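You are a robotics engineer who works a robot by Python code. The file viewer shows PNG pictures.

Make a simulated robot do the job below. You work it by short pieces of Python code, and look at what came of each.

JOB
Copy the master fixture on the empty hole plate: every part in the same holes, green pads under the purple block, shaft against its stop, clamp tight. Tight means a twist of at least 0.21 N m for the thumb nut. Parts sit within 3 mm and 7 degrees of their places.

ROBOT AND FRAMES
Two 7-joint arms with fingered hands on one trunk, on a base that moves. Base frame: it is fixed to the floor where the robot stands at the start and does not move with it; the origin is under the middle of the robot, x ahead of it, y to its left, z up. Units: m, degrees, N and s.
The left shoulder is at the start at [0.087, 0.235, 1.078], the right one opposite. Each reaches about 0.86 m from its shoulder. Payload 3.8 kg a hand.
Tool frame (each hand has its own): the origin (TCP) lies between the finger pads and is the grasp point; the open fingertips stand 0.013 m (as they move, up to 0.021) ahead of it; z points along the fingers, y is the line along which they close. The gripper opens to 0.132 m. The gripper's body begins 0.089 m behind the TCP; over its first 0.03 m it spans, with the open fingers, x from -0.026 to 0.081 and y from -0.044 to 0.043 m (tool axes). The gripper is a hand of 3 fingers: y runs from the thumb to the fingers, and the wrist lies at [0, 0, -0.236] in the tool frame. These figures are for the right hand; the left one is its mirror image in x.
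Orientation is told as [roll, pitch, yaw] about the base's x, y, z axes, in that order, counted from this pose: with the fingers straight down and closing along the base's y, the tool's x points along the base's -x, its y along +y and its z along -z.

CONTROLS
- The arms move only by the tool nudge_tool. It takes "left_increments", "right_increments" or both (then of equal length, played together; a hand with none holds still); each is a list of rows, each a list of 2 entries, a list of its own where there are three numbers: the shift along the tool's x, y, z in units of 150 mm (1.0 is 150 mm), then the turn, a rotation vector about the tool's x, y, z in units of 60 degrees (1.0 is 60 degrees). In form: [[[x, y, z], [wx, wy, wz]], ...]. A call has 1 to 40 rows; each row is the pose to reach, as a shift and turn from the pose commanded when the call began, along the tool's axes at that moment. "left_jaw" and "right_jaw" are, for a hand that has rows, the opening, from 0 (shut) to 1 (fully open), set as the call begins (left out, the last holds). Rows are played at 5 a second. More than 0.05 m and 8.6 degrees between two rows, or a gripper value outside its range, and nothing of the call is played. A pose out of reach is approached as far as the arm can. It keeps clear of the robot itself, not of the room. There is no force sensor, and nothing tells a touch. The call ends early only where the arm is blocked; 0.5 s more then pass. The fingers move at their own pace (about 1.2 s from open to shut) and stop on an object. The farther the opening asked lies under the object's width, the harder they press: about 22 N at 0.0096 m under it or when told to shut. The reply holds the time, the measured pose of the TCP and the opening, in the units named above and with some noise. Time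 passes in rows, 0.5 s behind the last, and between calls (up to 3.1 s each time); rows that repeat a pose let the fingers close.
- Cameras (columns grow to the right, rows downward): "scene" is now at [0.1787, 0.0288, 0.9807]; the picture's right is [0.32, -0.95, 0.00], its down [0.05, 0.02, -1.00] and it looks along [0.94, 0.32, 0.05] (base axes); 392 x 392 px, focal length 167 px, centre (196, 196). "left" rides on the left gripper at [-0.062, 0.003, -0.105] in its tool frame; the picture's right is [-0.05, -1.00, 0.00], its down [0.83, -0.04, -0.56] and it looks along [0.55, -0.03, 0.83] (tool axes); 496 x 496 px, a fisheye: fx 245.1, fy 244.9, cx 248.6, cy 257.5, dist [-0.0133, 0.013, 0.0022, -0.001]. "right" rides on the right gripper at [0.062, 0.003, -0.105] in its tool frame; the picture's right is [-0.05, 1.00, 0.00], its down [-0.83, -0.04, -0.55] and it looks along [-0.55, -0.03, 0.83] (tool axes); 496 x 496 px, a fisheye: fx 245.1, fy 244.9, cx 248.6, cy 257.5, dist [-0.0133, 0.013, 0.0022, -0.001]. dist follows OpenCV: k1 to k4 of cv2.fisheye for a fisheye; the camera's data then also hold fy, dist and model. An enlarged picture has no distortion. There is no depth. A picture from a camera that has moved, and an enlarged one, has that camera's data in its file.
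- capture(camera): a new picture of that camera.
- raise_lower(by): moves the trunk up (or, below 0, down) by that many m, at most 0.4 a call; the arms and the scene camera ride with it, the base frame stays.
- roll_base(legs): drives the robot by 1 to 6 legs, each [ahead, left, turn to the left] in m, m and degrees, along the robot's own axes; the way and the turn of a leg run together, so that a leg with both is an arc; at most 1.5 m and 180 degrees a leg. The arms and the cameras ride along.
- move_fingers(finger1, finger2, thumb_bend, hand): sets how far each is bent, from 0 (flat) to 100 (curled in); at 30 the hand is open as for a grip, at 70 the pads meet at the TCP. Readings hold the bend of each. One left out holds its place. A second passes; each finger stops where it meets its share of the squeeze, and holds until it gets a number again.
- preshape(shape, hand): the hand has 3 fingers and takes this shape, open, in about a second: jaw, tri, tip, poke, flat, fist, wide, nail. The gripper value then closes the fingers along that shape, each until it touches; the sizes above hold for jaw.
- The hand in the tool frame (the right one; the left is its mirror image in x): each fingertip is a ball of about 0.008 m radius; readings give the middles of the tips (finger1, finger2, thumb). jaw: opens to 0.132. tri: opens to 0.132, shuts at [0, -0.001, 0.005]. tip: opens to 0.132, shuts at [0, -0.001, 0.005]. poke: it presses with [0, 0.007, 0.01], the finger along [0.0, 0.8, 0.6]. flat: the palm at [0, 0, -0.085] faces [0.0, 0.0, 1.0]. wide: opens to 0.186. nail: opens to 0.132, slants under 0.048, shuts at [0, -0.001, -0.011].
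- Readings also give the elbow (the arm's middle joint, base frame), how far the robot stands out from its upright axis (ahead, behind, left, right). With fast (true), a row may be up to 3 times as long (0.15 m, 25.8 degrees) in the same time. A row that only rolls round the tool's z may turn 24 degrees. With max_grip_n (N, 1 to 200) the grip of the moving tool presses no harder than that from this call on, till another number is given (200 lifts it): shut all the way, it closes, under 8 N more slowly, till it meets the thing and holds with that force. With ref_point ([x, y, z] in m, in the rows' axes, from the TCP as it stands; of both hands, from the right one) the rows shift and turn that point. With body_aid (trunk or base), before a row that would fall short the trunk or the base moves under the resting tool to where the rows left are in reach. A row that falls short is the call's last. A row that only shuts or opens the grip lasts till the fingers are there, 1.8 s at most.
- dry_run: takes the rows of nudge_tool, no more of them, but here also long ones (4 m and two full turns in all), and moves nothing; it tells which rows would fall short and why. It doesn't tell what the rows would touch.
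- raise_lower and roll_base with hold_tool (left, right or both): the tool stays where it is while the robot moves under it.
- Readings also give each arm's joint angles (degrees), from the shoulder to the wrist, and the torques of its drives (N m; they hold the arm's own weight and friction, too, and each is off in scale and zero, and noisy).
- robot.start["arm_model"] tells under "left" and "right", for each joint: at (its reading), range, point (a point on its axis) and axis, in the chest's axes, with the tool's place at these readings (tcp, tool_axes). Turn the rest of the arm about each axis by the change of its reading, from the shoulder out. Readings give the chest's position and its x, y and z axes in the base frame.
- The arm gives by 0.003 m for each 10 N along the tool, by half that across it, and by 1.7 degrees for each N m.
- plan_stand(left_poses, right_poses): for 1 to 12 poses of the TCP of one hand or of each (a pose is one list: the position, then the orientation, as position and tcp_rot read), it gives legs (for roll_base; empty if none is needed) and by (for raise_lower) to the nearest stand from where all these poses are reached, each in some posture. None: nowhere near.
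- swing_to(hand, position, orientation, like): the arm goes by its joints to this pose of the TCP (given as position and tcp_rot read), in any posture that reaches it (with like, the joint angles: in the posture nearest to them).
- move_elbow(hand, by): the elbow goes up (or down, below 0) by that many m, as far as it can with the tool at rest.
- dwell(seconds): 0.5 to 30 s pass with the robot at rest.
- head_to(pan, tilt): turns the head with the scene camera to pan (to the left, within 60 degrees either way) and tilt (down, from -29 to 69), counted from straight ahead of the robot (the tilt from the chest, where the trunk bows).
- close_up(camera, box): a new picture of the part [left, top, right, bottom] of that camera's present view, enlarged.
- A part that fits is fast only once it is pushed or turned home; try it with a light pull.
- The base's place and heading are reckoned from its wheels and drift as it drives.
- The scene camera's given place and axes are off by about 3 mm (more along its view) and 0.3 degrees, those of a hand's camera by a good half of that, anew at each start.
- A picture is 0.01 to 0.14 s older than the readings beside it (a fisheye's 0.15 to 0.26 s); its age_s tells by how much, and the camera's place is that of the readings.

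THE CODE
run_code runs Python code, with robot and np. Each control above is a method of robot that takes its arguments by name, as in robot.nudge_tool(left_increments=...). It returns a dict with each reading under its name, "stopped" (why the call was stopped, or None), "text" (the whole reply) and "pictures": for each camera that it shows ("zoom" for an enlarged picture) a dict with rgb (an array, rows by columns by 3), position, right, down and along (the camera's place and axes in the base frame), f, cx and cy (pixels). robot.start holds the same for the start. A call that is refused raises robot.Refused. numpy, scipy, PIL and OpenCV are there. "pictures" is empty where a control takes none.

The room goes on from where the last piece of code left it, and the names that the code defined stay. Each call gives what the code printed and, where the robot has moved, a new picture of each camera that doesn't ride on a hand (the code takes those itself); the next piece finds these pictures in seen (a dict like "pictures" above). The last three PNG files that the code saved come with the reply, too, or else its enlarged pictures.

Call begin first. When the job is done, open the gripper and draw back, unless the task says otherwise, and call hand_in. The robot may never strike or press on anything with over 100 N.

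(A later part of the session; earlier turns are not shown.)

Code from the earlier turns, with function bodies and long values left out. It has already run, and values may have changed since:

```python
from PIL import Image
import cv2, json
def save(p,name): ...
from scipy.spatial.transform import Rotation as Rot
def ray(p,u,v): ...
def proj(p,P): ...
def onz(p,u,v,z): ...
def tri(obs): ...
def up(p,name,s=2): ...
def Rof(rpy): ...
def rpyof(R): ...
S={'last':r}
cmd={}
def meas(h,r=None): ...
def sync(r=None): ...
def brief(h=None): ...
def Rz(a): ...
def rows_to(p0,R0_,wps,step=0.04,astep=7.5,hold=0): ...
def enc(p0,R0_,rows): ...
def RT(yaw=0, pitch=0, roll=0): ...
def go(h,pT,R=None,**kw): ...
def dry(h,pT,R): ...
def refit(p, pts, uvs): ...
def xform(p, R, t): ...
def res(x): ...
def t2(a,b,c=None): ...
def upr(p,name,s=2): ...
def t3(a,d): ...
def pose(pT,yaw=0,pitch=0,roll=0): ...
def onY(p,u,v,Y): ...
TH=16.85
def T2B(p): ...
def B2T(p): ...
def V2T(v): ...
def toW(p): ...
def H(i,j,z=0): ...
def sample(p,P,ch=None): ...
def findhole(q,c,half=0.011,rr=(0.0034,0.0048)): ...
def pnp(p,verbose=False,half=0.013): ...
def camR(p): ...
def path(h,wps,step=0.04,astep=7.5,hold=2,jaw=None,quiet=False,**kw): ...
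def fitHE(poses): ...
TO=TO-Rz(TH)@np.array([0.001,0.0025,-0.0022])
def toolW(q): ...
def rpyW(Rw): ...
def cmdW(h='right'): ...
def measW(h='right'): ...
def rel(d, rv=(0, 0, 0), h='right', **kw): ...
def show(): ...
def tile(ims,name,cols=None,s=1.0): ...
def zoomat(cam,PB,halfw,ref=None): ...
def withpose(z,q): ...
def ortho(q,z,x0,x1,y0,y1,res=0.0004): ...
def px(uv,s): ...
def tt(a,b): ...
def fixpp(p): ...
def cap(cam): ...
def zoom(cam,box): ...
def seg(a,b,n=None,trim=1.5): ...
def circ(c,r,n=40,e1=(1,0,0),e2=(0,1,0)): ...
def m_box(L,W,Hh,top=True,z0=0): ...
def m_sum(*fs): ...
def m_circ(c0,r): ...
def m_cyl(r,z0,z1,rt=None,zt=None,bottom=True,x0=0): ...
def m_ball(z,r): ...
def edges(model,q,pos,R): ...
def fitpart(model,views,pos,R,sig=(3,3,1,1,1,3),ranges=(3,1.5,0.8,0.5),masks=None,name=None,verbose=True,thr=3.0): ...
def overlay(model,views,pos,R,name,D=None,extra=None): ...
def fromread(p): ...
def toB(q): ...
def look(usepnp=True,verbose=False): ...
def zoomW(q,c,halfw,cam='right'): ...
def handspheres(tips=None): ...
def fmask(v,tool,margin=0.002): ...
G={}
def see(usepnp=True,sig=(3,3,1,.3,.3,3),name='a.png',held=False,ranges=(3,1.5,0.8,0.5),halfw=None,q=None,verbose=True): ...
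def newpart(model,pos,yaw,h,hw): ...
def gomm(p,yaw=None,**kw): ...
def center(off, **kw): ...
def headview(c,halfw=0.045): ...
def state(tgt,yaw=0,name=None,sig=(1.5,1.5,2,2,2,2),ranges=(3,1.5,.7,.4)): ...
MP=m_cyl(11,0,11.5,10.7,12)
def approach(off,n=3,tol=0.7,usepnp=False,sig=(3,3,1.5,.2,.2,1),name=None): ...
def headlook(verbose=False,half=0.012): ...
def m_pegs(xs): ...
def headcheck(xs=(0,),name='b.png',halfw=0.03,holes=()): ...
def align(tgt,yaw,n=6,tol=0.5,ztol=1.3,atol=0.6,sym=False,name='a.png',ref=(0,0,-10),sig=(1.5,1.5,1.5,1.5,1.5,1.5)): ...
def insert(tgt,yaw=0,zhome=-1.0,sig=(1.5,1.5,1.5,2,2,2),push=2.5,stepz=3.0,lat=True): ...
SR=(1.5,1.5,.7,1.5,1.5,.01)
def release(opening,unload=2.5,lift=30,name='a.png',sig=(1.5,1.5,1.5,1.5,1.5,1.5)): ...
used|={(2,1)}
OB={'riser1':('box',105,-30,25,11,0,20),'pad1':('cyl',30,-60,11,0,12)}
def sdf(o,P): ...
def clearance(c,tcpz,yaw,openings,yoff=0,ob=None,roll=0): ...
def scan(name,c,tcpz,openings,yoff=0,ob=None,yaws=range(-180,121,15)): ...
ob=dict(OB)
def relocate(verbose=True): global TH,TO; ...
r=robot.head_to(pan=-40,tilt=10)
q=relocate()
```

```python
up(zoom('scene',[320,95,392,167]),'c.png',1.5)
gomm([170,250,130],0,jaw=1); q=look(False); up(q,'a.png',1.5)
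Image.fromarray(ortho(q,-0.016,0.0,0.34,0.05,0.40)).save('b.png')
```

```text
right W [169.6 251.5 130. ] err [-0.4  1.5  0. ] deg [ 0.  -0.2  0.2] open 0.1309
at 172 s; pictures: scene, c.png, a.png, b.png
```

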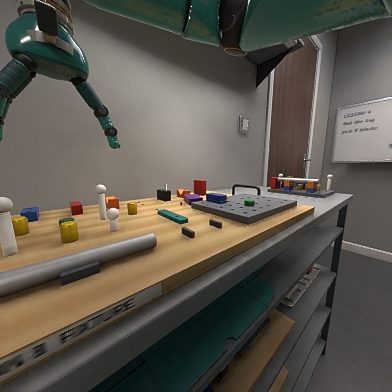

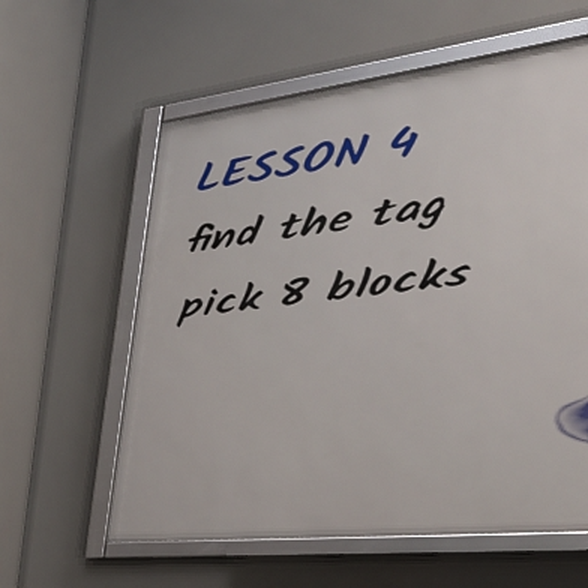

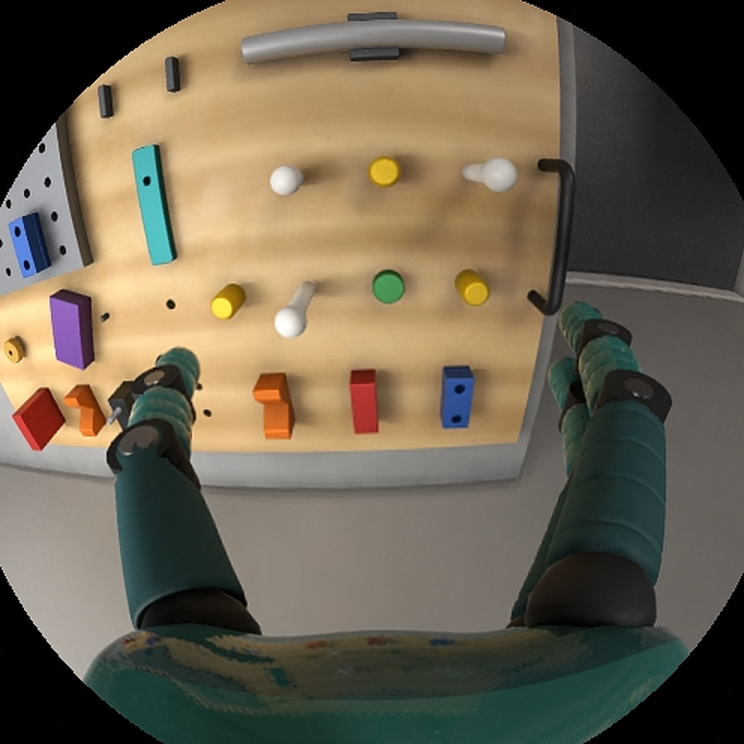

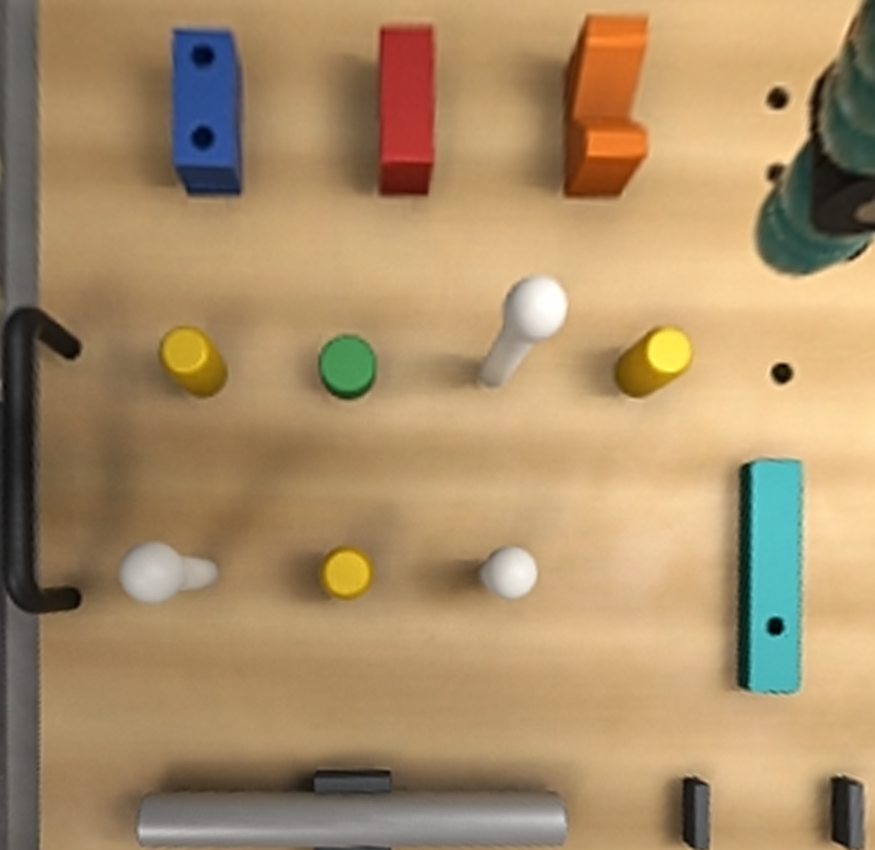

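```python
ST={'blue2':('box',286,314,25,11,-16,4),'fence':('box',286,238,25,10,-16,6),'or2':('box',286,163,25,11,-16,10),'black':('box',285,15,25,10.5,-16,36),'or1':('box',285,-60,25,11,-16,10),'stop':('box',285,-135,25,10,-16,39),
 'y3':('cyl',191,319,10.5,-16,10),'post1':('cyl',191,203,10,-16,54),'y1':('cyl',191,144,10.5,-16,10),'post2':('cyl',111,319,10,-16,54),'y2':('cyl',111,261,10.5,-16,10),'short':('cyl',111,203,10,-16,22),
 'handle':('box',151,372,55,6,-16,30),'plate':('box',60,-90,80,110,-16,0),'shaft':('box',20,259,11,80,-16,8)}
scan('green2',(191,261),-1,(15,30),-2,ST)
def hoverto(xy,yaw,z,jaw,roll=0,safe=105):
    p=cmdW()[0]*1000; w=[]
    if p[2]<safe-3: w.append((T2B(np.r_[p[:2],safe]/1000),cmd['right'][1]))
    cy=rpyW(cmdW()[1])[2]
    if cy>125: cy-=360
    n=int(abs(yaw-cy)//120)+1
    for k in range(1,n+1): w.append((T2B(np.r_[p[:2]+(np.array(xy)-p[:2])*k/n,max(safe,z)]/1000),RT(cy+(yaw-cy)*k/n,0,roll)))
    path('right',w,jaw=None if jaw is None else jaw/132,quiet=True,hold=1,step=0.035)
    return path('right',[(T2B(np.r_[xy,z]/1000),RT(yaw,0,roll))],step=0.025)
def O(x,y,z,yaw): return Rz(yaw)@np.array([x,y,z])
newpart(MP,[191,261,-17],0,12,25)
hoverto((189,262),-90,30,30,roll=4)
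see(False,sig=(4,4,2,.3,.3,.01),ranges=(5,3,1.5,.8,.5))
```

```text
green2 -180:-8 -165:-17 -150:-4 -135:8 -120:18 -105:19 -90:16 -75:19 -60:18 -45:9 -30:2 -15:-6 0:-22 15:-6 30:2 45:9 60:18 75:18 90:21 105:18 120:18
right W [190.3 261.4  31.7] err [ 1.3 -0.6  1.7] deg [-0.1 -0.   0.2] open 0.0303
  part [191.38 260.04 -15.29] rpy [-0.02 -0.01  0.  ] n 80 in 0.93 med 0.06
  tool [190.3 261.4  31.7] [  4.    -0.1  -89.79] grid n 0  tool-part mm [-1.1  1.4 47. ]
at 176 s; pictures: scene, a.png
```

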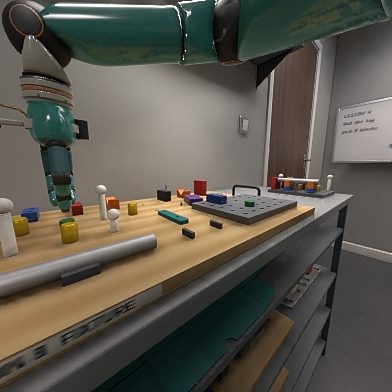

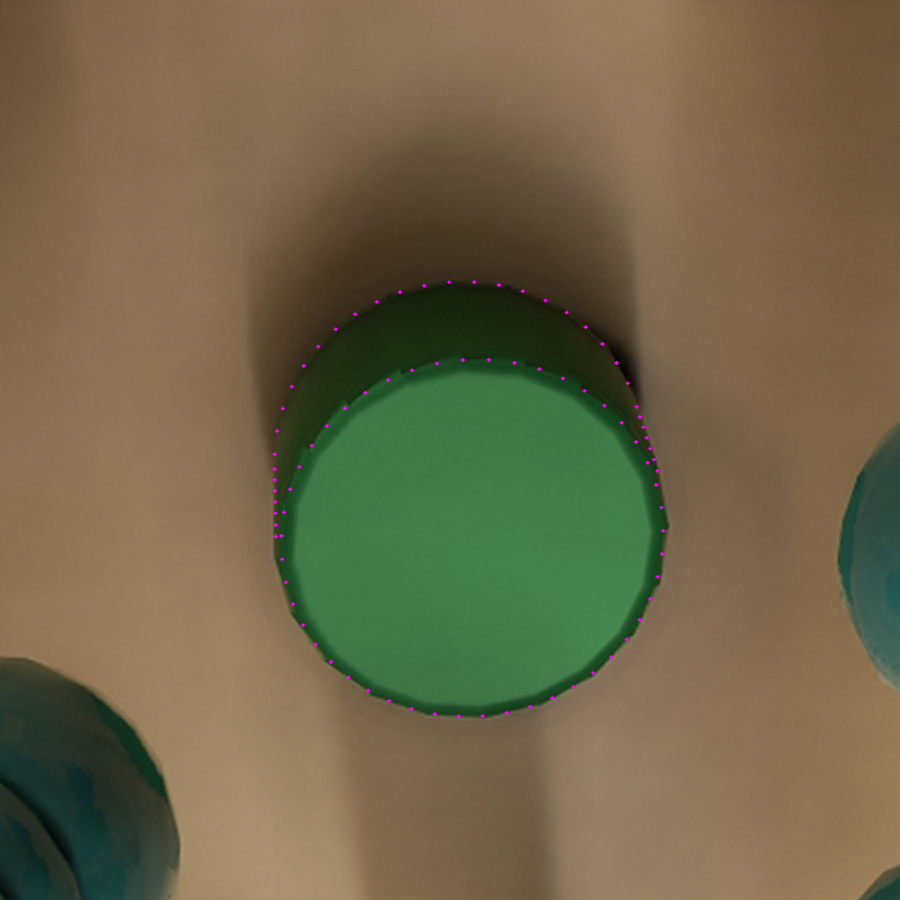

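```python
def approach(off,n=3,tol=0.7,usepnp=False,sig=(3,3,1.5,.2,.2,1),name=None):
    for k in range(n):
        d=(G['pos']-G['tool'][0])*1000+off
        d=np.sign(d)*np.maximum(np.abs(d)*0.5,np.abs(d)-0.5)
        rel(d,step=0.012,quiet=True)
        see(usepnp,sig=sig,name=name,verbose=False)
        e=(G['tool'][0]-G['pos'])*1000-off; print('  approach err',e.round(1),'meas-cmd z %.1f'%((measW()[0]-cmdW()[0])[2]*1000))
        if np.abs(e).max()<tol: break
SA=(3,3,1,.2,.2,.01)
approach(O(-0.9,-2.4,17,-90),n=3,sig=SA)
approach(O(-0.9,-2.4,14.4,-90),n=2,sig=SA)
rel((0,0,-0.7),jaw=0,hold=8,max_grip_n=6); print(S['last']['right_fingertips'])
see(False,sig=(3,3,1,.5,.5,.01),name=None)
rel((0,0,7),step=0.002); print(S['last']['right_fingertips'])
see(False,held=True,sig=(2,2,3,1.5,1.5,.01),name='a.png')
up(headview([191,261,-8],0.035),'b.png',1.5)
```

```text
approach err [-1.   0.3 -1.3] meas-cmd z -0.3
  approach err [-1.   0.2 -0.8] meas-cmd z -1.0
  approach err [-0.2 -0.2 -0.1] meas-cmd z -0.7
  approach err [0.6 0.4 0.3] meas-cmd z -1.0
right W [188.8 262.2  -1.2] err [-0.4  0.6 -0.1] deg [-0.1 -0.   0.1] open 0.0142
[[0.0116, 0.0147, 0.0049], [-0.012, 0.0153, 0.0047], [-0.0002, -0.0161, 0.0038]]
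  part [191.15 260.67 -16.13] rpy [-0.08 -0.03  0.  ] n 33 in 0.97 med 0.08
  tool [188.8 262.2  -1.2] [  4.    -0.1  -89.89] grid n 0  tool-part mm [-2.3  1.5 15. ]
right W [188.5 261.4   6.6] err [-0.8 -0.2  0.7] deg [-0.1 -0.   0.2] open 0.0144
[[0.0116, 0.0147, 0.0049], [-0.012, 0.0153, 0.0047], [-0.0002, -0.0161, 0.0038]]
  part [191.   259.51  -8.91] rpy [-0.43 -0.12  0.1 ] n 34 in 0.97 med 0.06
  tool [188.5 261.4   6.6] [  4.    -0.1  -89.79] grid n 0  tool-part mm [-2.5  1.8 15.5]
at 184 s; pictures: scene, a.png, b.png
```

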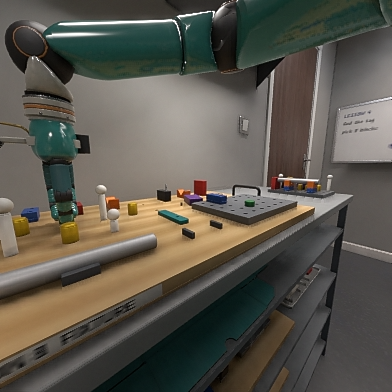

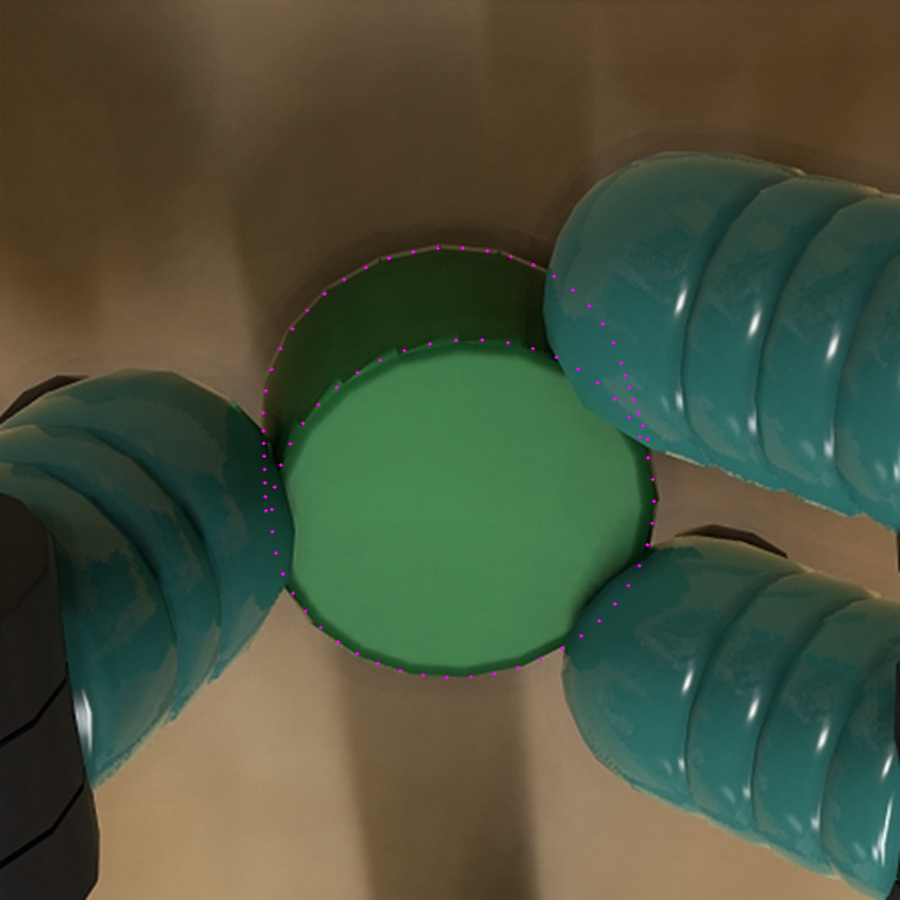

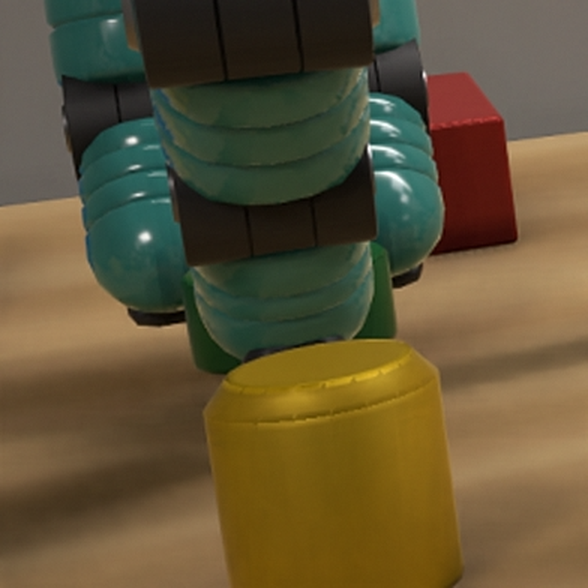

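```python
def carry(tgt,yaw,roll=0,safe=105):
    Rw=Rz(yaw)@Rof([roll,0,0]); p=np.array(tgt,float)-Rw@G['t']*1000
    hoverto(p[:2],yaw,p[2],None,roll,safe)
rel((0,0,8),step=0.002,quiet=True)
carry((30,-90,22),-108,roll=4)
align([30,-90,12.3],0,sym=True,atol=2.0,sig=SR,name='a.png')
headcheck(holes=[(30,-90,0)],halfw=0.035)
```

```text
right W [ 27.9 -89.2  36.8] err [-0.3 -1.7 -0.7] deg [ 0.1 -0.   0.2] open 0.0142
 it 0 err mm [ 0.4   0.76 -8.76] deg [ 0.31 -0.15  0.  ] grid 20
 it 1 err mm [ 0.99 -0.51 -1.69] deg [ 0.41 -0.22  0.  ] grid 20
 it 2 err mm [ 0.81 -0.04  0.2 ] deg [ 0.52 -0.34  0.  ] grid 20
 it 3 err mm [ 0.05  0.64 -0.7 ] deg [ 0.58 -0.45  0.  ] grid 20
 it 4 err mm [-0.56 -0.19  0.38] deg [ 0.66 -0.54  0.  ] grid 20
 it 5 err mm [-0.52 -0.13  0.4 ] deg [ 0.7  -0.62  0.  ] grid 20
 it 6 err mm [-0.5  -0.1   0.44] deg [ 0.72 -0.71  0.  ] grid 20
at 194 s; pictures: scene, a.png, b.png
```

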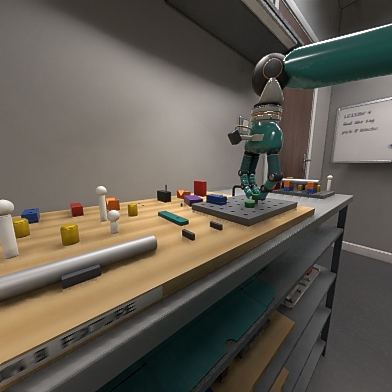

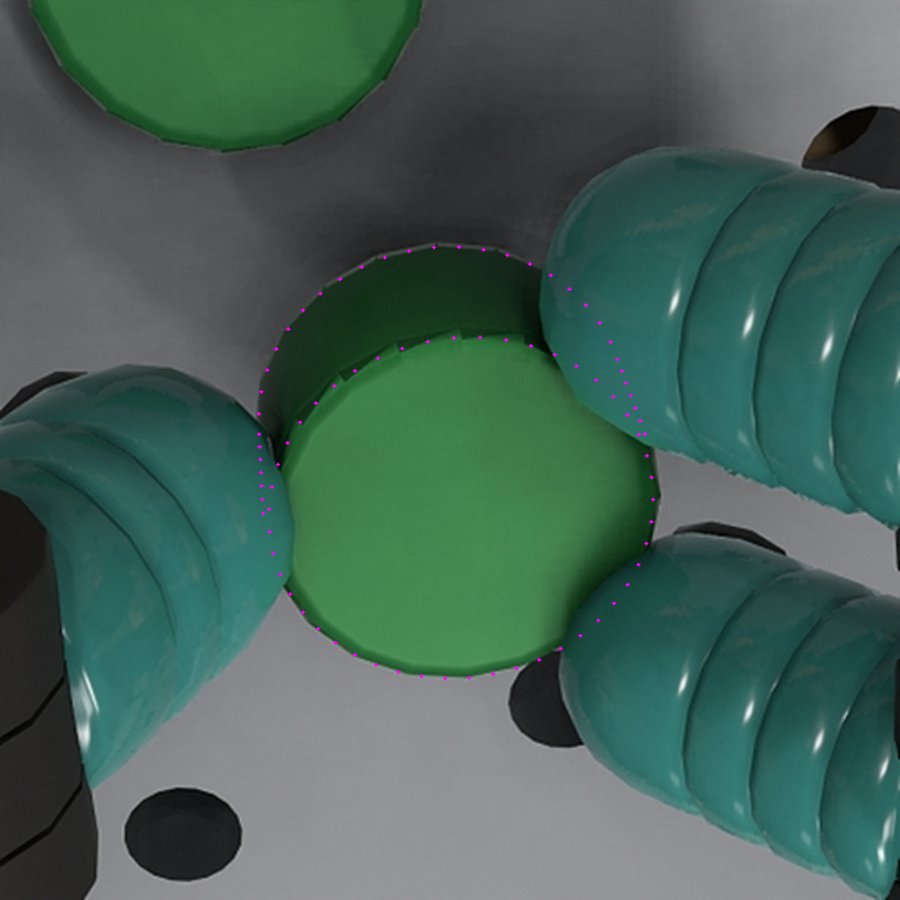

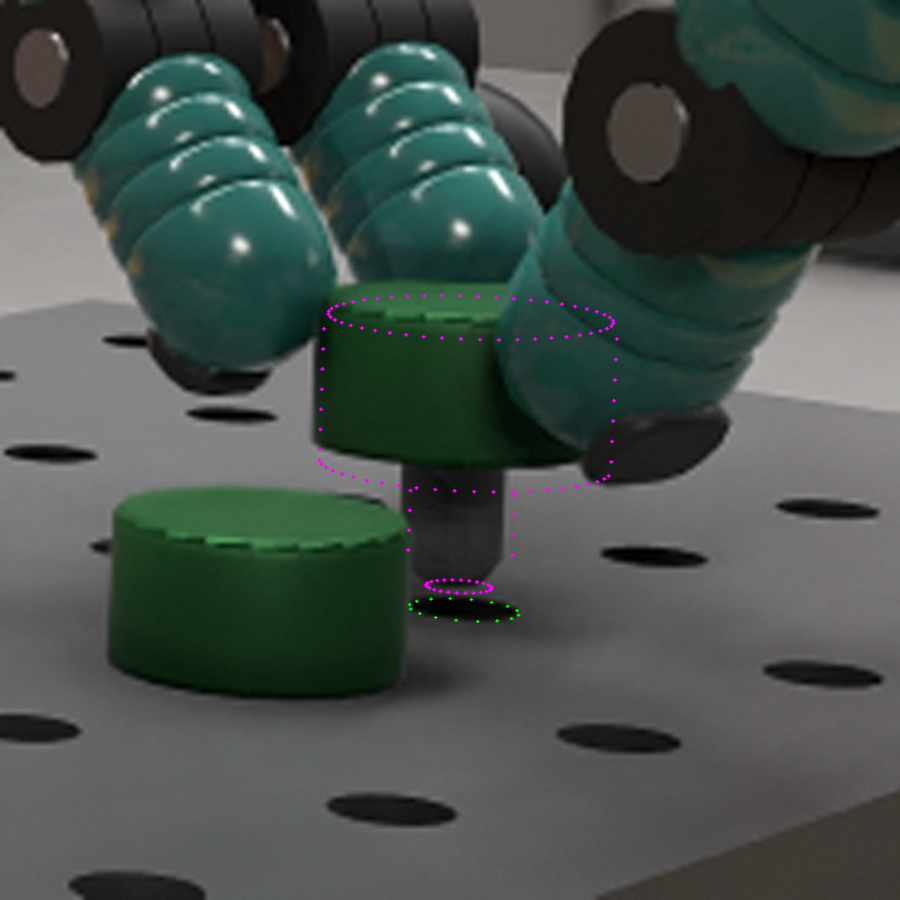

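```python
MP=m_cyl(10.86,0,11.4,10.57,11.85); G['model']=MP
see(True,held=True,sig=(2,2,3,1,1,.01),name=None)
align([30,-90,13],0,sym=True,atol=2.0,sig=SR,name=None,tol=0.55)
insert([30,-90,0],sig=SR,zhome=0)
up(headview([30,-90,8],0.035),'b.png',2)
```

```text
part [ 30.58 -89.4   12.54] rpy [ -0.94   0.49 -17.98] n 35 in 0.97 med 0.05
  tool [ 29.1 -87.   27.7] [   3.96   -0.01 -107.87] grid n 20  tool-part mm [-1.5  2.4 15.1]
 it 0 err mm [-0.42 -0.46  0.41] deg [ 0.75 -0.8   0.  ] grid 20
 it 1 err mm [ 0.2   0.27 -0.63] deg [ 0.76 -0.88  0.  ] grid 20
  part-tgt [-0.05 -0.12 13.65] rpy [ -1.    0.6 -18. ] tool-part [-1.4  2.4 15. ] tool-cmd [-0.  -0.3  0. ] grid 20 tq [4.48, -1.88, 5.55, -1.18]
  part-tgt [-0.46  0.38 10.72] rpy [ -1.    0.7 -18. ] tool-part [-1.5  2.4 15. ] tool-cmd [-0.5  0.1  0.1] grid 20 tq [3.39, -2.46, 5.5, -1.11]
  part-tgt [-0.8   0.21  7.32] rpy [ -1.5   0.6 -18. ] tool-part [-1.4  2.7 14.9] tool-cmd [-1.   0.4 -0.4] grid 20 tq [3.84, -2.17, 4.93, -0.77]
  part-tgt [-0.34 -0.17  5.16] rpy [ -1.8   0.6 -18. ] tool-part [-1.6  2.9 14.8] tool-cmd [-1.   0.3  0.3] grid 20 tq [3.99, -1.8, 5.29, -0.78]
  part-tgt [0.68 0.34 2.66] rpy [ -2.1   0.5 -18. ] tool-part [-1.6  3.1 14.8] tool-cmd [-0.1  1.   0.8] grid 20 tq [3.62, -0.8, 5.3, -0.78]
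  part-tgt [ 0.13 -0.34 -0.59] rpy [ -2.    0.4 -18. ] tool-part [-1.5  2.9 14.8] tool-cmd [-0.3  0.3  0.5] grid 20 tq [3.52, -1.69, 4.29, -0.27]
  part-tgt [-0.27 -0.54 -1.33] rpy [ -1.8   0.3 -18. ] tool-part [-1.6  3.2 14.7] tool-cmd [-0.8  0.3  0.7] grid 20 tq [3.24, -2.2, 5.0, -0.7]
  part-tgt [-0.2  -0.63 -1.52] rpy [ -1.7   0.3 -18. ] tool-part [-1.3  3.4 14.6] tool-cmd [-0.5  0.2  1.4] grid 20 tq [3.62, -2.48, 4.34, 0.07]
  part-tgt [-0.26 -0.73 -1.69] rpy [ -1.6   0.3 -18.1] tool-part [-1.3  3.6 14.5] tool-cmd [-0.6 -0.   2.2] grid 20 tq [2.83, -2.54, 3.73, -0.36]
  part-tgt [-0.32 -0.9  -1.94] rpy [ -1.7   0.5 -18.1] tool-part [-1.6  3.9 14.4] tool-cmd [-1.1 -0.2  2.9] grid 20 tq [1.85, -2.51, 3.4, -0.1]
 end: left -1.9 load 2.8 slip 0.6
at 203 s; pictures: scene, b.png
```

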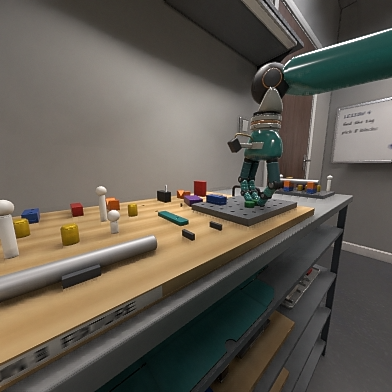

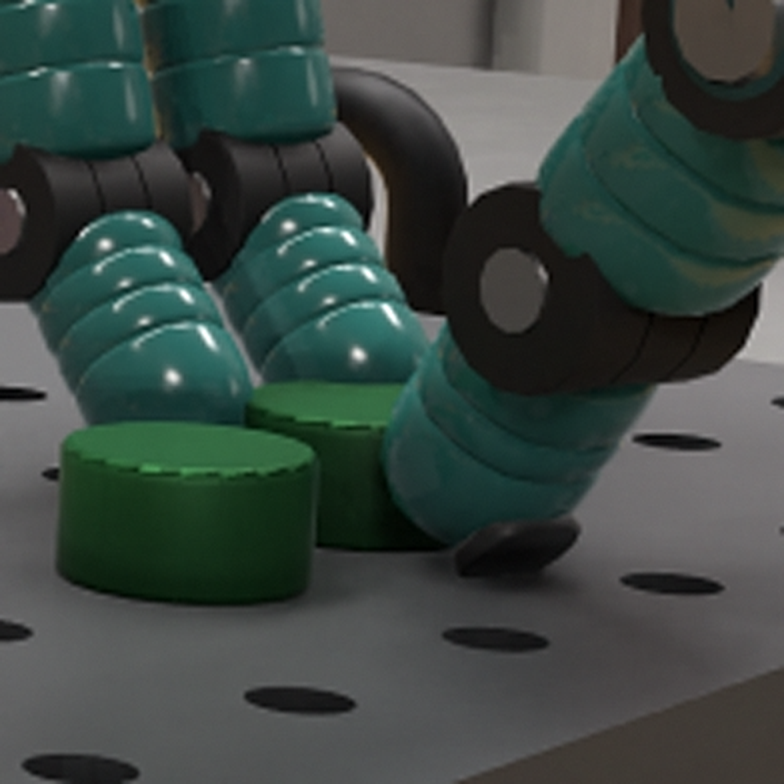

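```python
release(25,sig=(2,2,2,.5,.5,.01),name=None); used|={(3,1)}; OB['pad2']=('cyl',30,-90,11,0,12)
del ST['fence']; print(clearance((286,238),3,-90,(46,62),0,ST))
MF=m_box(49.8,19.8,21.9)
newpart(MF,[286,238,-16],0,22,42)
hoverto((286,238),-90,42,62)
see(False,sig=(4,4,2,.3,.3,2),ranges=(5,3,1.5,.8,.5))
```

```text
part [ 30.31 -89.89   0.16] rpy [ -1.64   0.45 -18.05] n 83 in 0.89 med 0.13
  tool [ 29.5 -86.6  42.1] [   4.05    0.02 -107.86] grid n 21  tool-part mm [-0.8  3.3 41.9]
(20.4, 'post1')
right W [286.  238.7  42.6] err [0.  0.7 0.6] deg [-0.1 -0.   0.3] open 0.0612
  part [285.74 238.34 -16.08] rpy [0.01 0.01 0.17] n 152 in 0.89 med 0.08
  tool [286.  238.7  42.6] [  0.    -0.1  -89.69] grid n 0  tool-part mm [ 0.3  0.4 58.7]
at 211 s; pictures: scene, a.png
```

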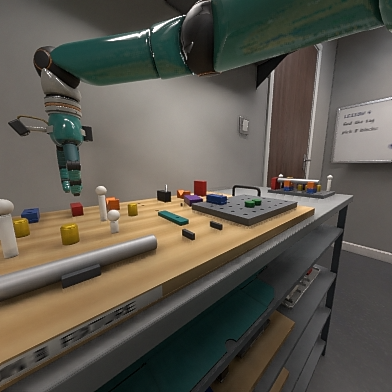

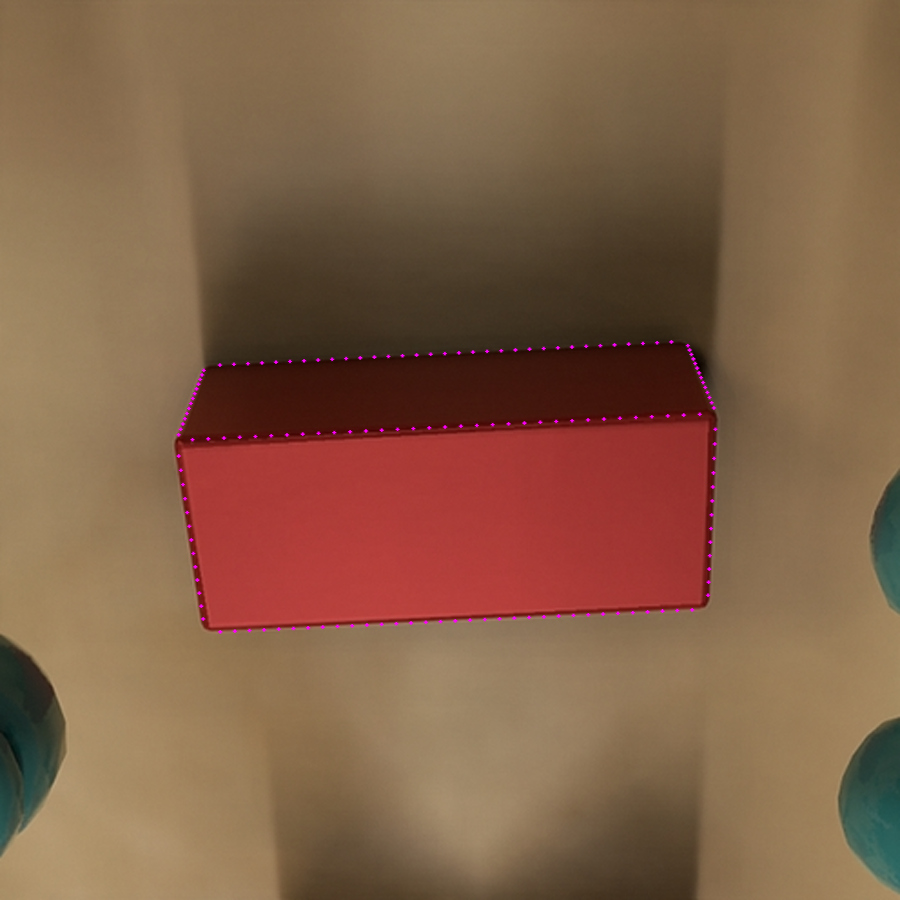

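```python
SB=(3,3,1.5,.2,.2,1)
def grab(off,force,sig=SB,sigh=(2,2,2,2,2,2),n=4,tol=0.7,name='a.png'):
    approach(off,n=n,sig=sig,tol=tol)
    rel((0,0,0),jaw=0,hold=7,max_grip_n=force); print(S['last']['right_fingertips'])
    see(False,sig=sig,name=None)
    rel((0,0,7),step=0.002,quiet=True)
    see(False,held=True,sig=(sigh[0],sigh[1],3)+tuple(sigh[3:]),name=name); print('  opening',S['last']['right_opening'])
grab(O(-0.6,-0.8,19,-90),12)
```

```text
approach err [ 1.5 -0.4  1.1] meas-cmd z 1.0
  approach err [ 0.  -0.5 -0.6] meas-cmd z -0.9
right W [284.5 238.9   1.2] err [ 0.1  0.5 -1. ] deg [-0.1  0.1  0.3] open 0.0451
[[0.0114, 0.0311, 0.0048], [-0.0122, 0.0302, 0.0052], [0.0001, -0.0312, 0.004]]
  part [284.81 238.85 -17.56] rpy [-0.01  0.03  1.15] n 105 in 1.00 med 0.03
  tool [284.5 238.9   1.2] [ -0.1   -0.1  -89.69] grid n 0  tool-part mm [-0.3  0.  18.8]
  part [285.1  236.72 -10.68] rpy [ 1.87 -0.15  1.29] n 104 in 1.00 med 0.03
  tool [285.  237.1   9.6] [  0.    -0.1  -89.79] grid n 0  tool-part mm [-0.1  0.4 20.3]
  opening 0.0449
at 217 s; pictures: scene, a.png
```

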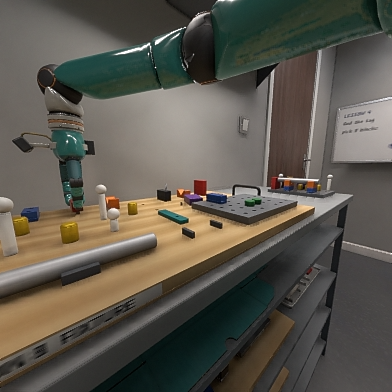

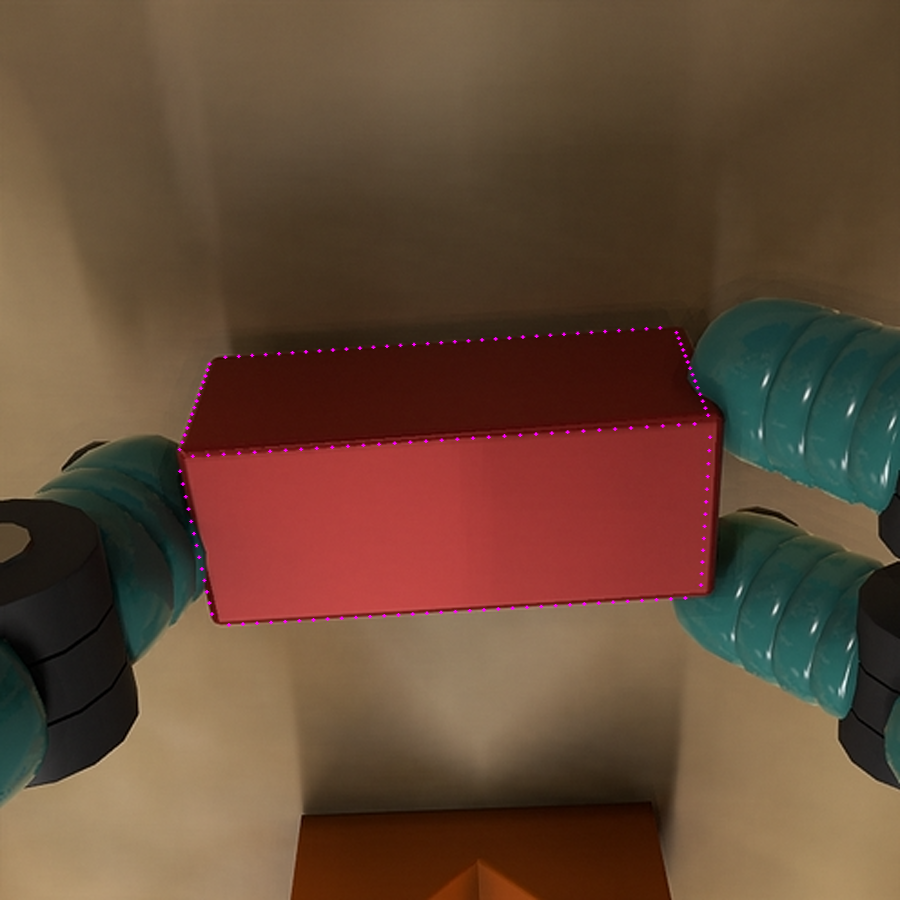

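```python
class Occ:
    def __init__(s,tool,margin=0.0007):
        sp=handspheres(); s.c=tool[0]+sp[:,:3]@tool[1].T; s.r=sp[:,3]+margin
    def __call__(s,q,P):
        o=np.array(q['position']); d=P-o; L=np.linalg.norm(d,axis=1); d=d/L[:,None]
        t=d@(s.c-o).T; m2=((s.c-o)**2).sum(1)[None]-t**2; h=s.r[None]**2-m2
        return ((h>0)&(t-np.sqrt(np.maximum(h,0))<L[:,None]+0.0005)&(t>0)).any(1)
def fmask(v,tool,margin=0.0007): return Occ(tool,margin)
def fitpart(model,views,pos,R,sig=(3,3,1,1,1,3),ranges=(3,1.5,0.8,0.5),masks=None,name=None,verbose=True,thr=3.0):
    pos0,Rr0=np.array(pos,float),R.copy(); x=np.zeros(6); sig=np.array(sig,float)
    def mk(x): return pos0+x[:3]/1000,Rot.from_rotvec(np.radians(x[3:])).as_matrix()@Rr0
    ims=[cv2.GaussianBlur(np.sqrt(np.asarray(v['rgb']).astype(np.float32)+8)*16,(0,0),1.0) for v in views]
    for rg in ranges:
        pos,R=mk(x); D=[]
        for vi,(q,im) in enumerate(zip(views,ims)):
            P,T=edges(model[vi] if isinstance(model,list) else model,q,pos,R); Pw=P@R.T+pos; uv=proj(q,Pw); t=proj(q,Pw+T@R.T*1e-4)-uv; t/=np.linalg.norm(t,axis=1)[:,None]+1e-12; nn=np.stack([-t[:,1],t[:,0]],1)
            ppm=q['f']/((pos-q['position'])@q['along'])/1000
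            n=max(3,int(rg*ppm*2)); s=np.arange(-n-1,n+2)*0.5; prof=0
            for k in(-1.5,0,1.5):
                U=(uv+k*t)[:,None,:]+s[None,:,None]*nn[:,None,:]
                prof=prof+cv2.remap(im,U[...,0].astype(np.float32),U[...,1].astype(np.float32),cv2.INTER_LINEAR,borderMode=cv2.BORDER_REPLICATE)/3
            g=np.linalg.norm(prof[:,2:]-prof[:,:-2],axis=2); s=s[1:-1]
            gw=g*np.exp(-0.5*(s/(n*0.5*0.9))**2); pk=np.zeros_like(g,bool); pk[:,1:-1]=(g[:,1:-1]>=g[:,2:])&(g[:,1:-1]>g[:,:-2])
            k=np.clip((gw*pk).argmax(1),1,len(s)-2); ii=np.arange(len(k)); a,b,c=g[ii,k-1],g[ii,k],g[ii,k+1]
            off=s[k]+0.5*np.clip(0.5*(a-c)/(a-2*b+c-1e-9),-1,1); tg=uv+off[:,None]*nn
            hh,ww=im.shape[:2]; ok=pk[ii,k]&(b>thr)&(uv[:,0]>3)&(uv[:,1]>3)&(uv[:,0]<ww-4)&(uv[:,1]<hh-4)
            if masks and masks[vi] is not None: ok&=~masks[vi](q,Pw)
            D.append((q,P[ok],tg[ok],nn[ok],ppm))
        def f(x):
            p_,R_=mk(x); return np.concatenate([((proj(q,P@R_.T+p_)-tg)*nn).sum(1)/ppm for q,P,tg,nn,ppm in D])
        sc=max(0.12,rg/5)
        for _ in range(5):
            e=f(x); w=1/np.sqrt(1+(e/sc)**2) if _ or rg<ranges[0] else np.ones_like(e)*0.5
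            J=np.stack([(f(x+np.eye(6)[k]*1e-3)-e)/1e-3 for k in range(6)],1)
            A=np.vstack([J*w[:,None]/0.6,np.diag(1/sig)]); b=np.r_[-e*w/0.6,-x/sig]
            x=x+np.linalg.lstsq(A,b,rcond=None)[0]
    pos,R=mk(x); e=f(x)
    if verbose: print('  part',(pos*1000).round(2),'rpy',Rot.from_matrix(R).as_euler('xyz',degrees=True).round(2),'n',len(e),'in %.2f'%(np.abs(e)<0.25).mean(),'med %.2f'%np.median(np.abs(e)))
    if name: overlay(model[0] if isinstance(model,list) else model,views,pos,R,name,D)
    return pos,R
see(False,held=True,sig=(2,2,3,2,2,2),name=None)
rel((0,0,8),step=0.002,quiet=True)
carry((0,-75,26),0)
align([0,-75,13],90,name='a.png')
headcheck(xs=(-15,15),holes=[(0,-60,0),(0,-90,0)],halfw=0.04)
```

```text
part [285.57 236.75 -10.68] rpy [1.97 0.25 1.15] n 130 in 0.94 med 0.03
  tool [285.  237.1   9.6] [  0.    -0.1  -89.79] grid n 0  tool-part mm [-0.6  0.4 20.3]
right W [ -2.3 -76.   46.9] err [-2.  -0.4  0.6] deg [0.1 0.1 0.1] open 0.0447
 it 0 err mm [  3.53   0.33 -15.33] deg [ 0.25 -0.61 -1.59] grid 18
 it 1 err mm [0.09 0.24 0.07] deg [ 0.57  0.3  -0.02] grid 18
at 224 s; pictures: scene, a.png, b.png
```

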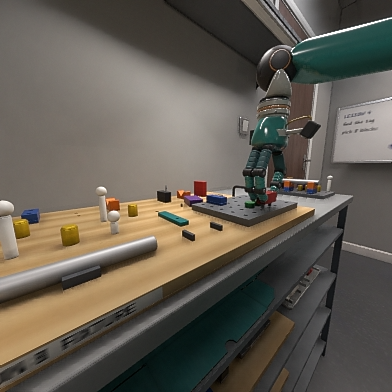

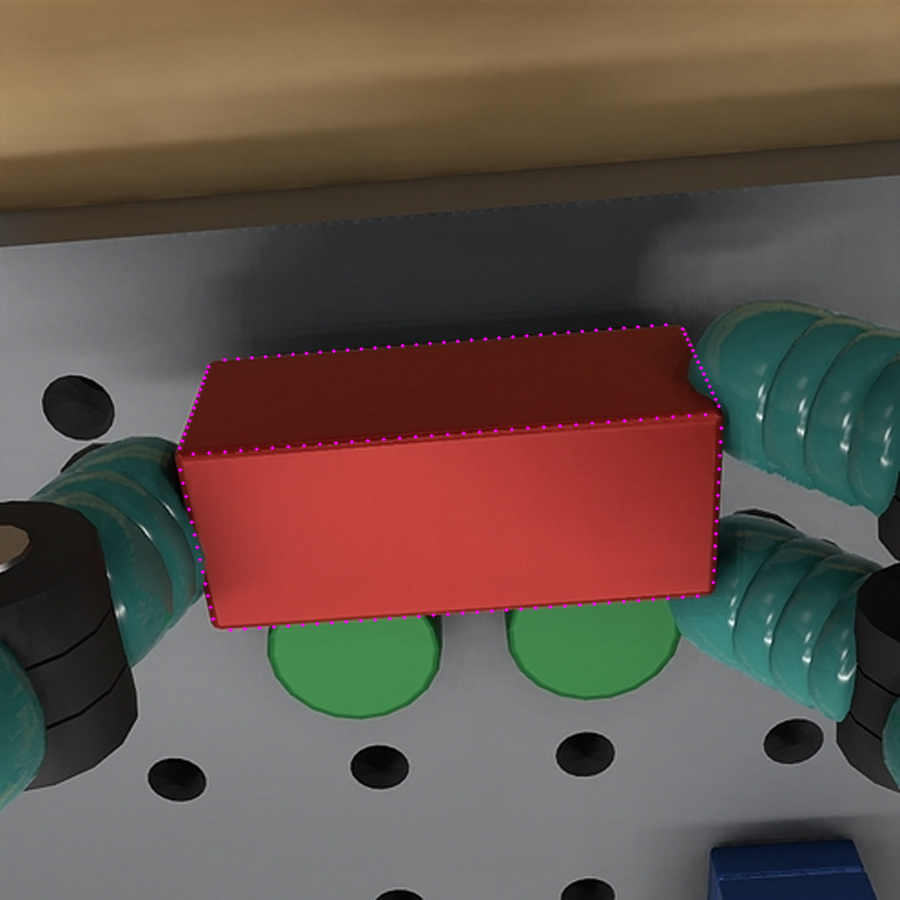

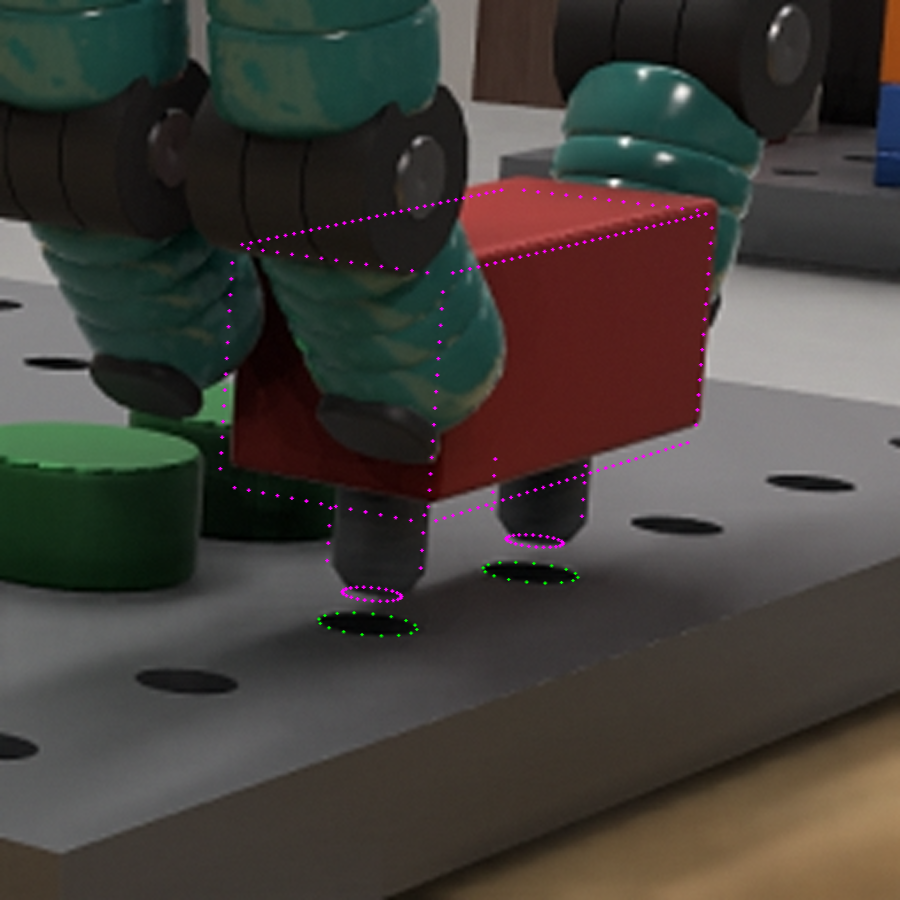

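```python
def headbias(xs=(0,),name='b.png',halfw=0.04,holes=(),mod=None):
    # shift along the hand camera's ray that makes the head view agree
    hq=headlook(); z=zoomW(hq,G['pos'],halfw,'scene'); m=mod or m_sum(G['model'],m_pegs(xs))
    pos,R=fitpart(m,[z],G['pos'],G['R'],sig=(1,1,2,.01,.01,.01),ranges=(2.5,1.5,.8,.5),masks=[Occ(G['tool'],0.002)],verbose=False)
    d=(pos-G['pos'])*1000; v=G['pos']-z['position']; v/=np.linalg.norm(v); ray_=G['q']['position']-G['pos']; ray_/=np.linalg.norm(ray_)
    Pp=np.eye(3)-np.outer(v,v); k=(Pp@ray_)@(Pp@d)/((Pp@ray_)@(Pp@ray_)); rest=Pp@d-k*Pp@ray_
    b=k*ray_+0.5*rest
    print('  head shift',d.round(2),'along ray %.2f'%k,'rest',rest.round(2),'bias',b.round(2))
    ex=np.vstack([circ(np.array(h,float),4.17,16)[0]/1000 for h in holes]) if len(holes) else None
    if name: overlay(m,[z],pos,R,name,extra=ex)
    return b
b=headbias((-15,15),holes=[(0,-60,0),(0,-90,0)])
tgt=np.array([0,-75,0])-b
align(tgt+[0,0,13],90,name=None,atol=0.8)
insert(tgt,90,zhome=0)
up(headview([0,-75,8],0.04),'c.png',2)
```

```text
head shift [-0.27 -0.2   1.67] along ray 1.78 rest [0.32 0.13 0.15] bias [-0.62  0.11  1.67]
 it 0 err mm [ 0.68  0.21 -1.62] deg [0.7  0.37 0.07] grid 18
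 it 1 err mm [-0.26 -0.39  0.1 ] deg [ 0.19  0.33 -0.18] grid 18
  part-tgt [ 0.2   0.48 12.88] rpy [ 0.1 -0.3  0.4] tool-part [ 0.  -0.4 18.9] tool-cmd [-1.8  0.4 -0.4] grid 18 tq [4.51, -1.12, 4.95, -0.93]
  part-tgt [ 0.63  0.42 10.22] rpy [-0.8 -0.4 -0.1] tool-part [ 0.2 -0.6 18.6] tool-cmd [-1.1  0.3 -0.4] grid 18 tq [3.4, -1.13, 4.96, -0.97]
  part-tgt [0.48 0.16 8.28] rpy [-1.  -0.2 -0.2] tool-part [ 0.3 -0.5 18.5] tool-cmd [-0.9  0.3  0.6] grid 16 tq [3.41, -0.19, 4.91, -0.68]
  part-tgt [ 0.42 -0.35  3.48] rpy [-0.3 -0.3  0.2] tool-part [ 0.1 -0.3 18.8] tool-cmd [-0.9  0.1 -0.9] grid 15 tq [3.8, -0.54, 5.33, -1.01]
  part-tgt [ 0.66 -0.38  1.94] rpy [-0.1  0.1  0.3] tool-part [ 0.3 -0.4 18.8] tool-cmd [-0.3 -0.1  0.5] grid 15 tq [3.79, -0.03, 5.13, -0.68]
  part-tgt [ 0.64 -0.26  0.13] rpy [0.  0.1 0.3] tool-part [ 0.3 -0.4 18.6] tool-cmd [-0.1 -0.2  1.5] grid 15 tq [3.4, -0.68, 4.48, -0.73]
  part-tgt [ 0.67 -0.31  0.05] rpy [0.1 0.  0.3] tool-part [ 0.2 -0.2 18.3] tool-cmd [ 0.1 -0.2  2.2] grid 15 tq [2.42, -0.86, 3.98, -0.02]
 end: left 0.1 load 2.6 slip 0.6
at 230 s; pictures: scene, b.png, c.png
```

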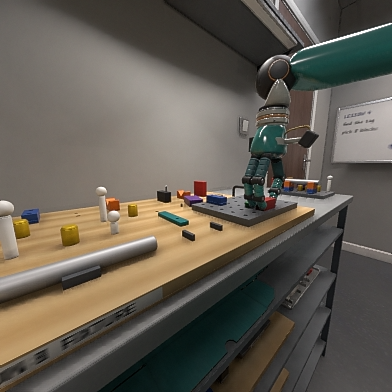

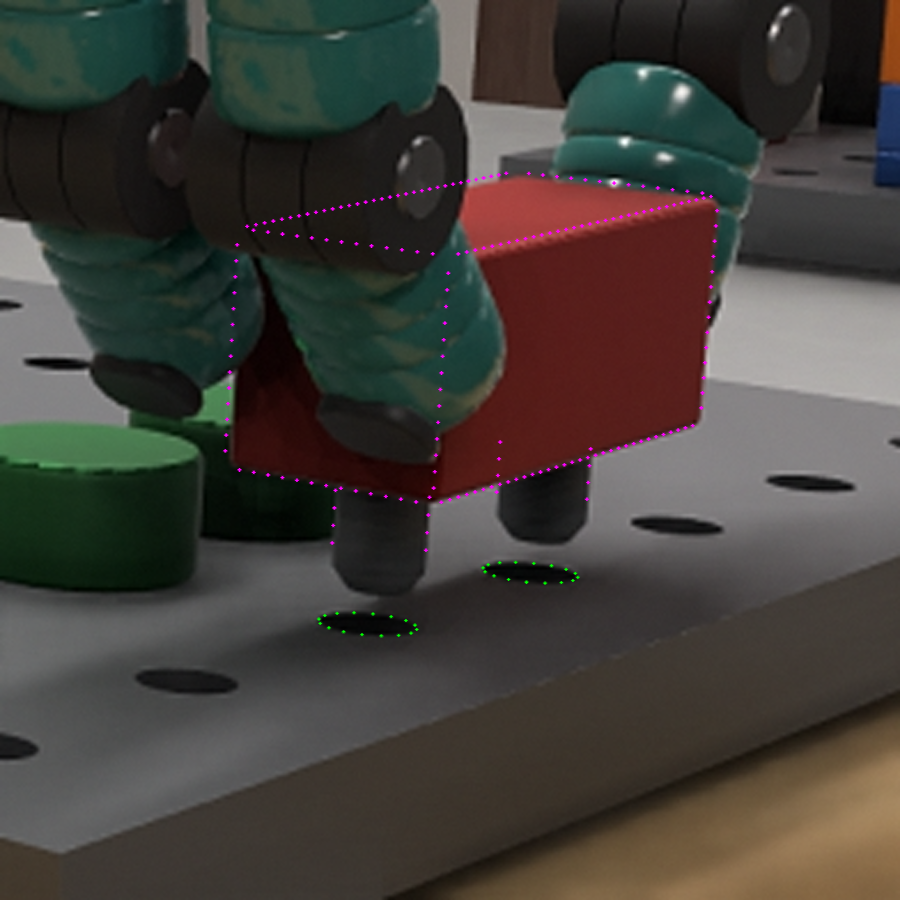

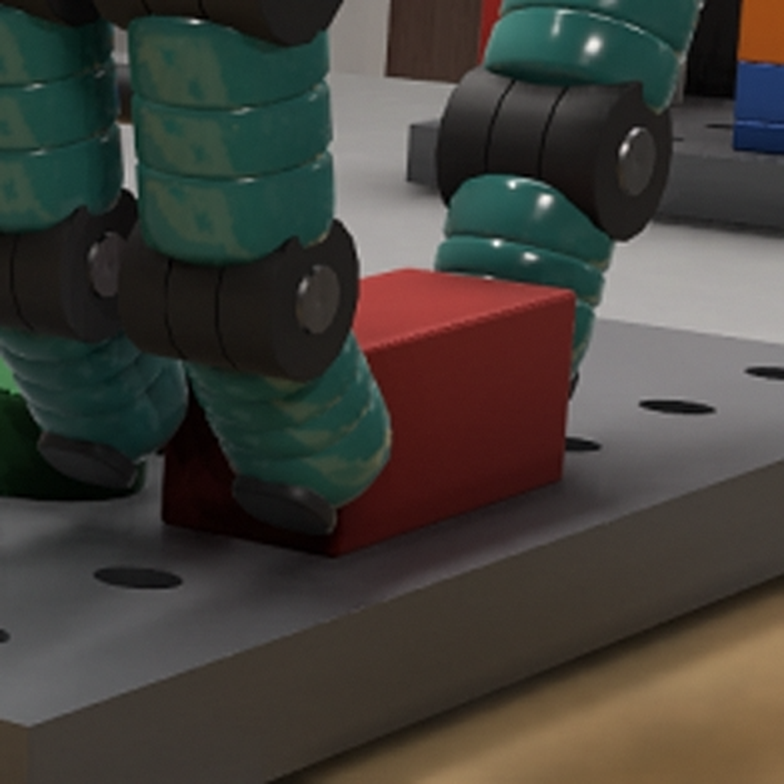

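```python
release(57,sig=(2,2,2,.5,.5,1),name=None); used|={(2,0),(3,0)}; OB['fence']=('box',0,-75,10,25,0,22)
del ST['y1']; print(clearance((191,144),6,-100,(14,30),-2,ST))
MY=m_cyl(10.3,0,23,8.3,25.7)
newpart(MY,[191,144,-16],0,26,28)
hoverto((189,145),-100,42,30,roll=2)
see(False,sig=(4,4,1,.3,.3,.01),ranges=(5,3,1.5,.8,.5))
up(headview([191,144,0],0.03),'b.png',2)
```

```text
part [  0.82 -75.24  -1.37] rpy [ 0.01 -0.03 90.61] n 152 in 0.94 med 0.06
  tool [  2.7 -76.2  46.6] [ 0.15 -0.6  -1.42] grid n 18  tool-part mm [ 1.8 -1.  48. ]
(22.4, 'or2')
right W [188.4 144.8  41.4] err [-0.6 -0.2 -0.6] deg [0.2 0.1 0.3] open 0.0315
  part [188.51 144.34 -16.78] rpy [-0.07 -0.01  0.  ] n 99 in 0.95 med 0.11
  tool [188.4 144.8  41.4] [  1.9    0.2  -99.69] grid n 0  tool-part mm [-0.1  0.5 58.2]
at 239 s; pictures: scene, a.png, b.png
```

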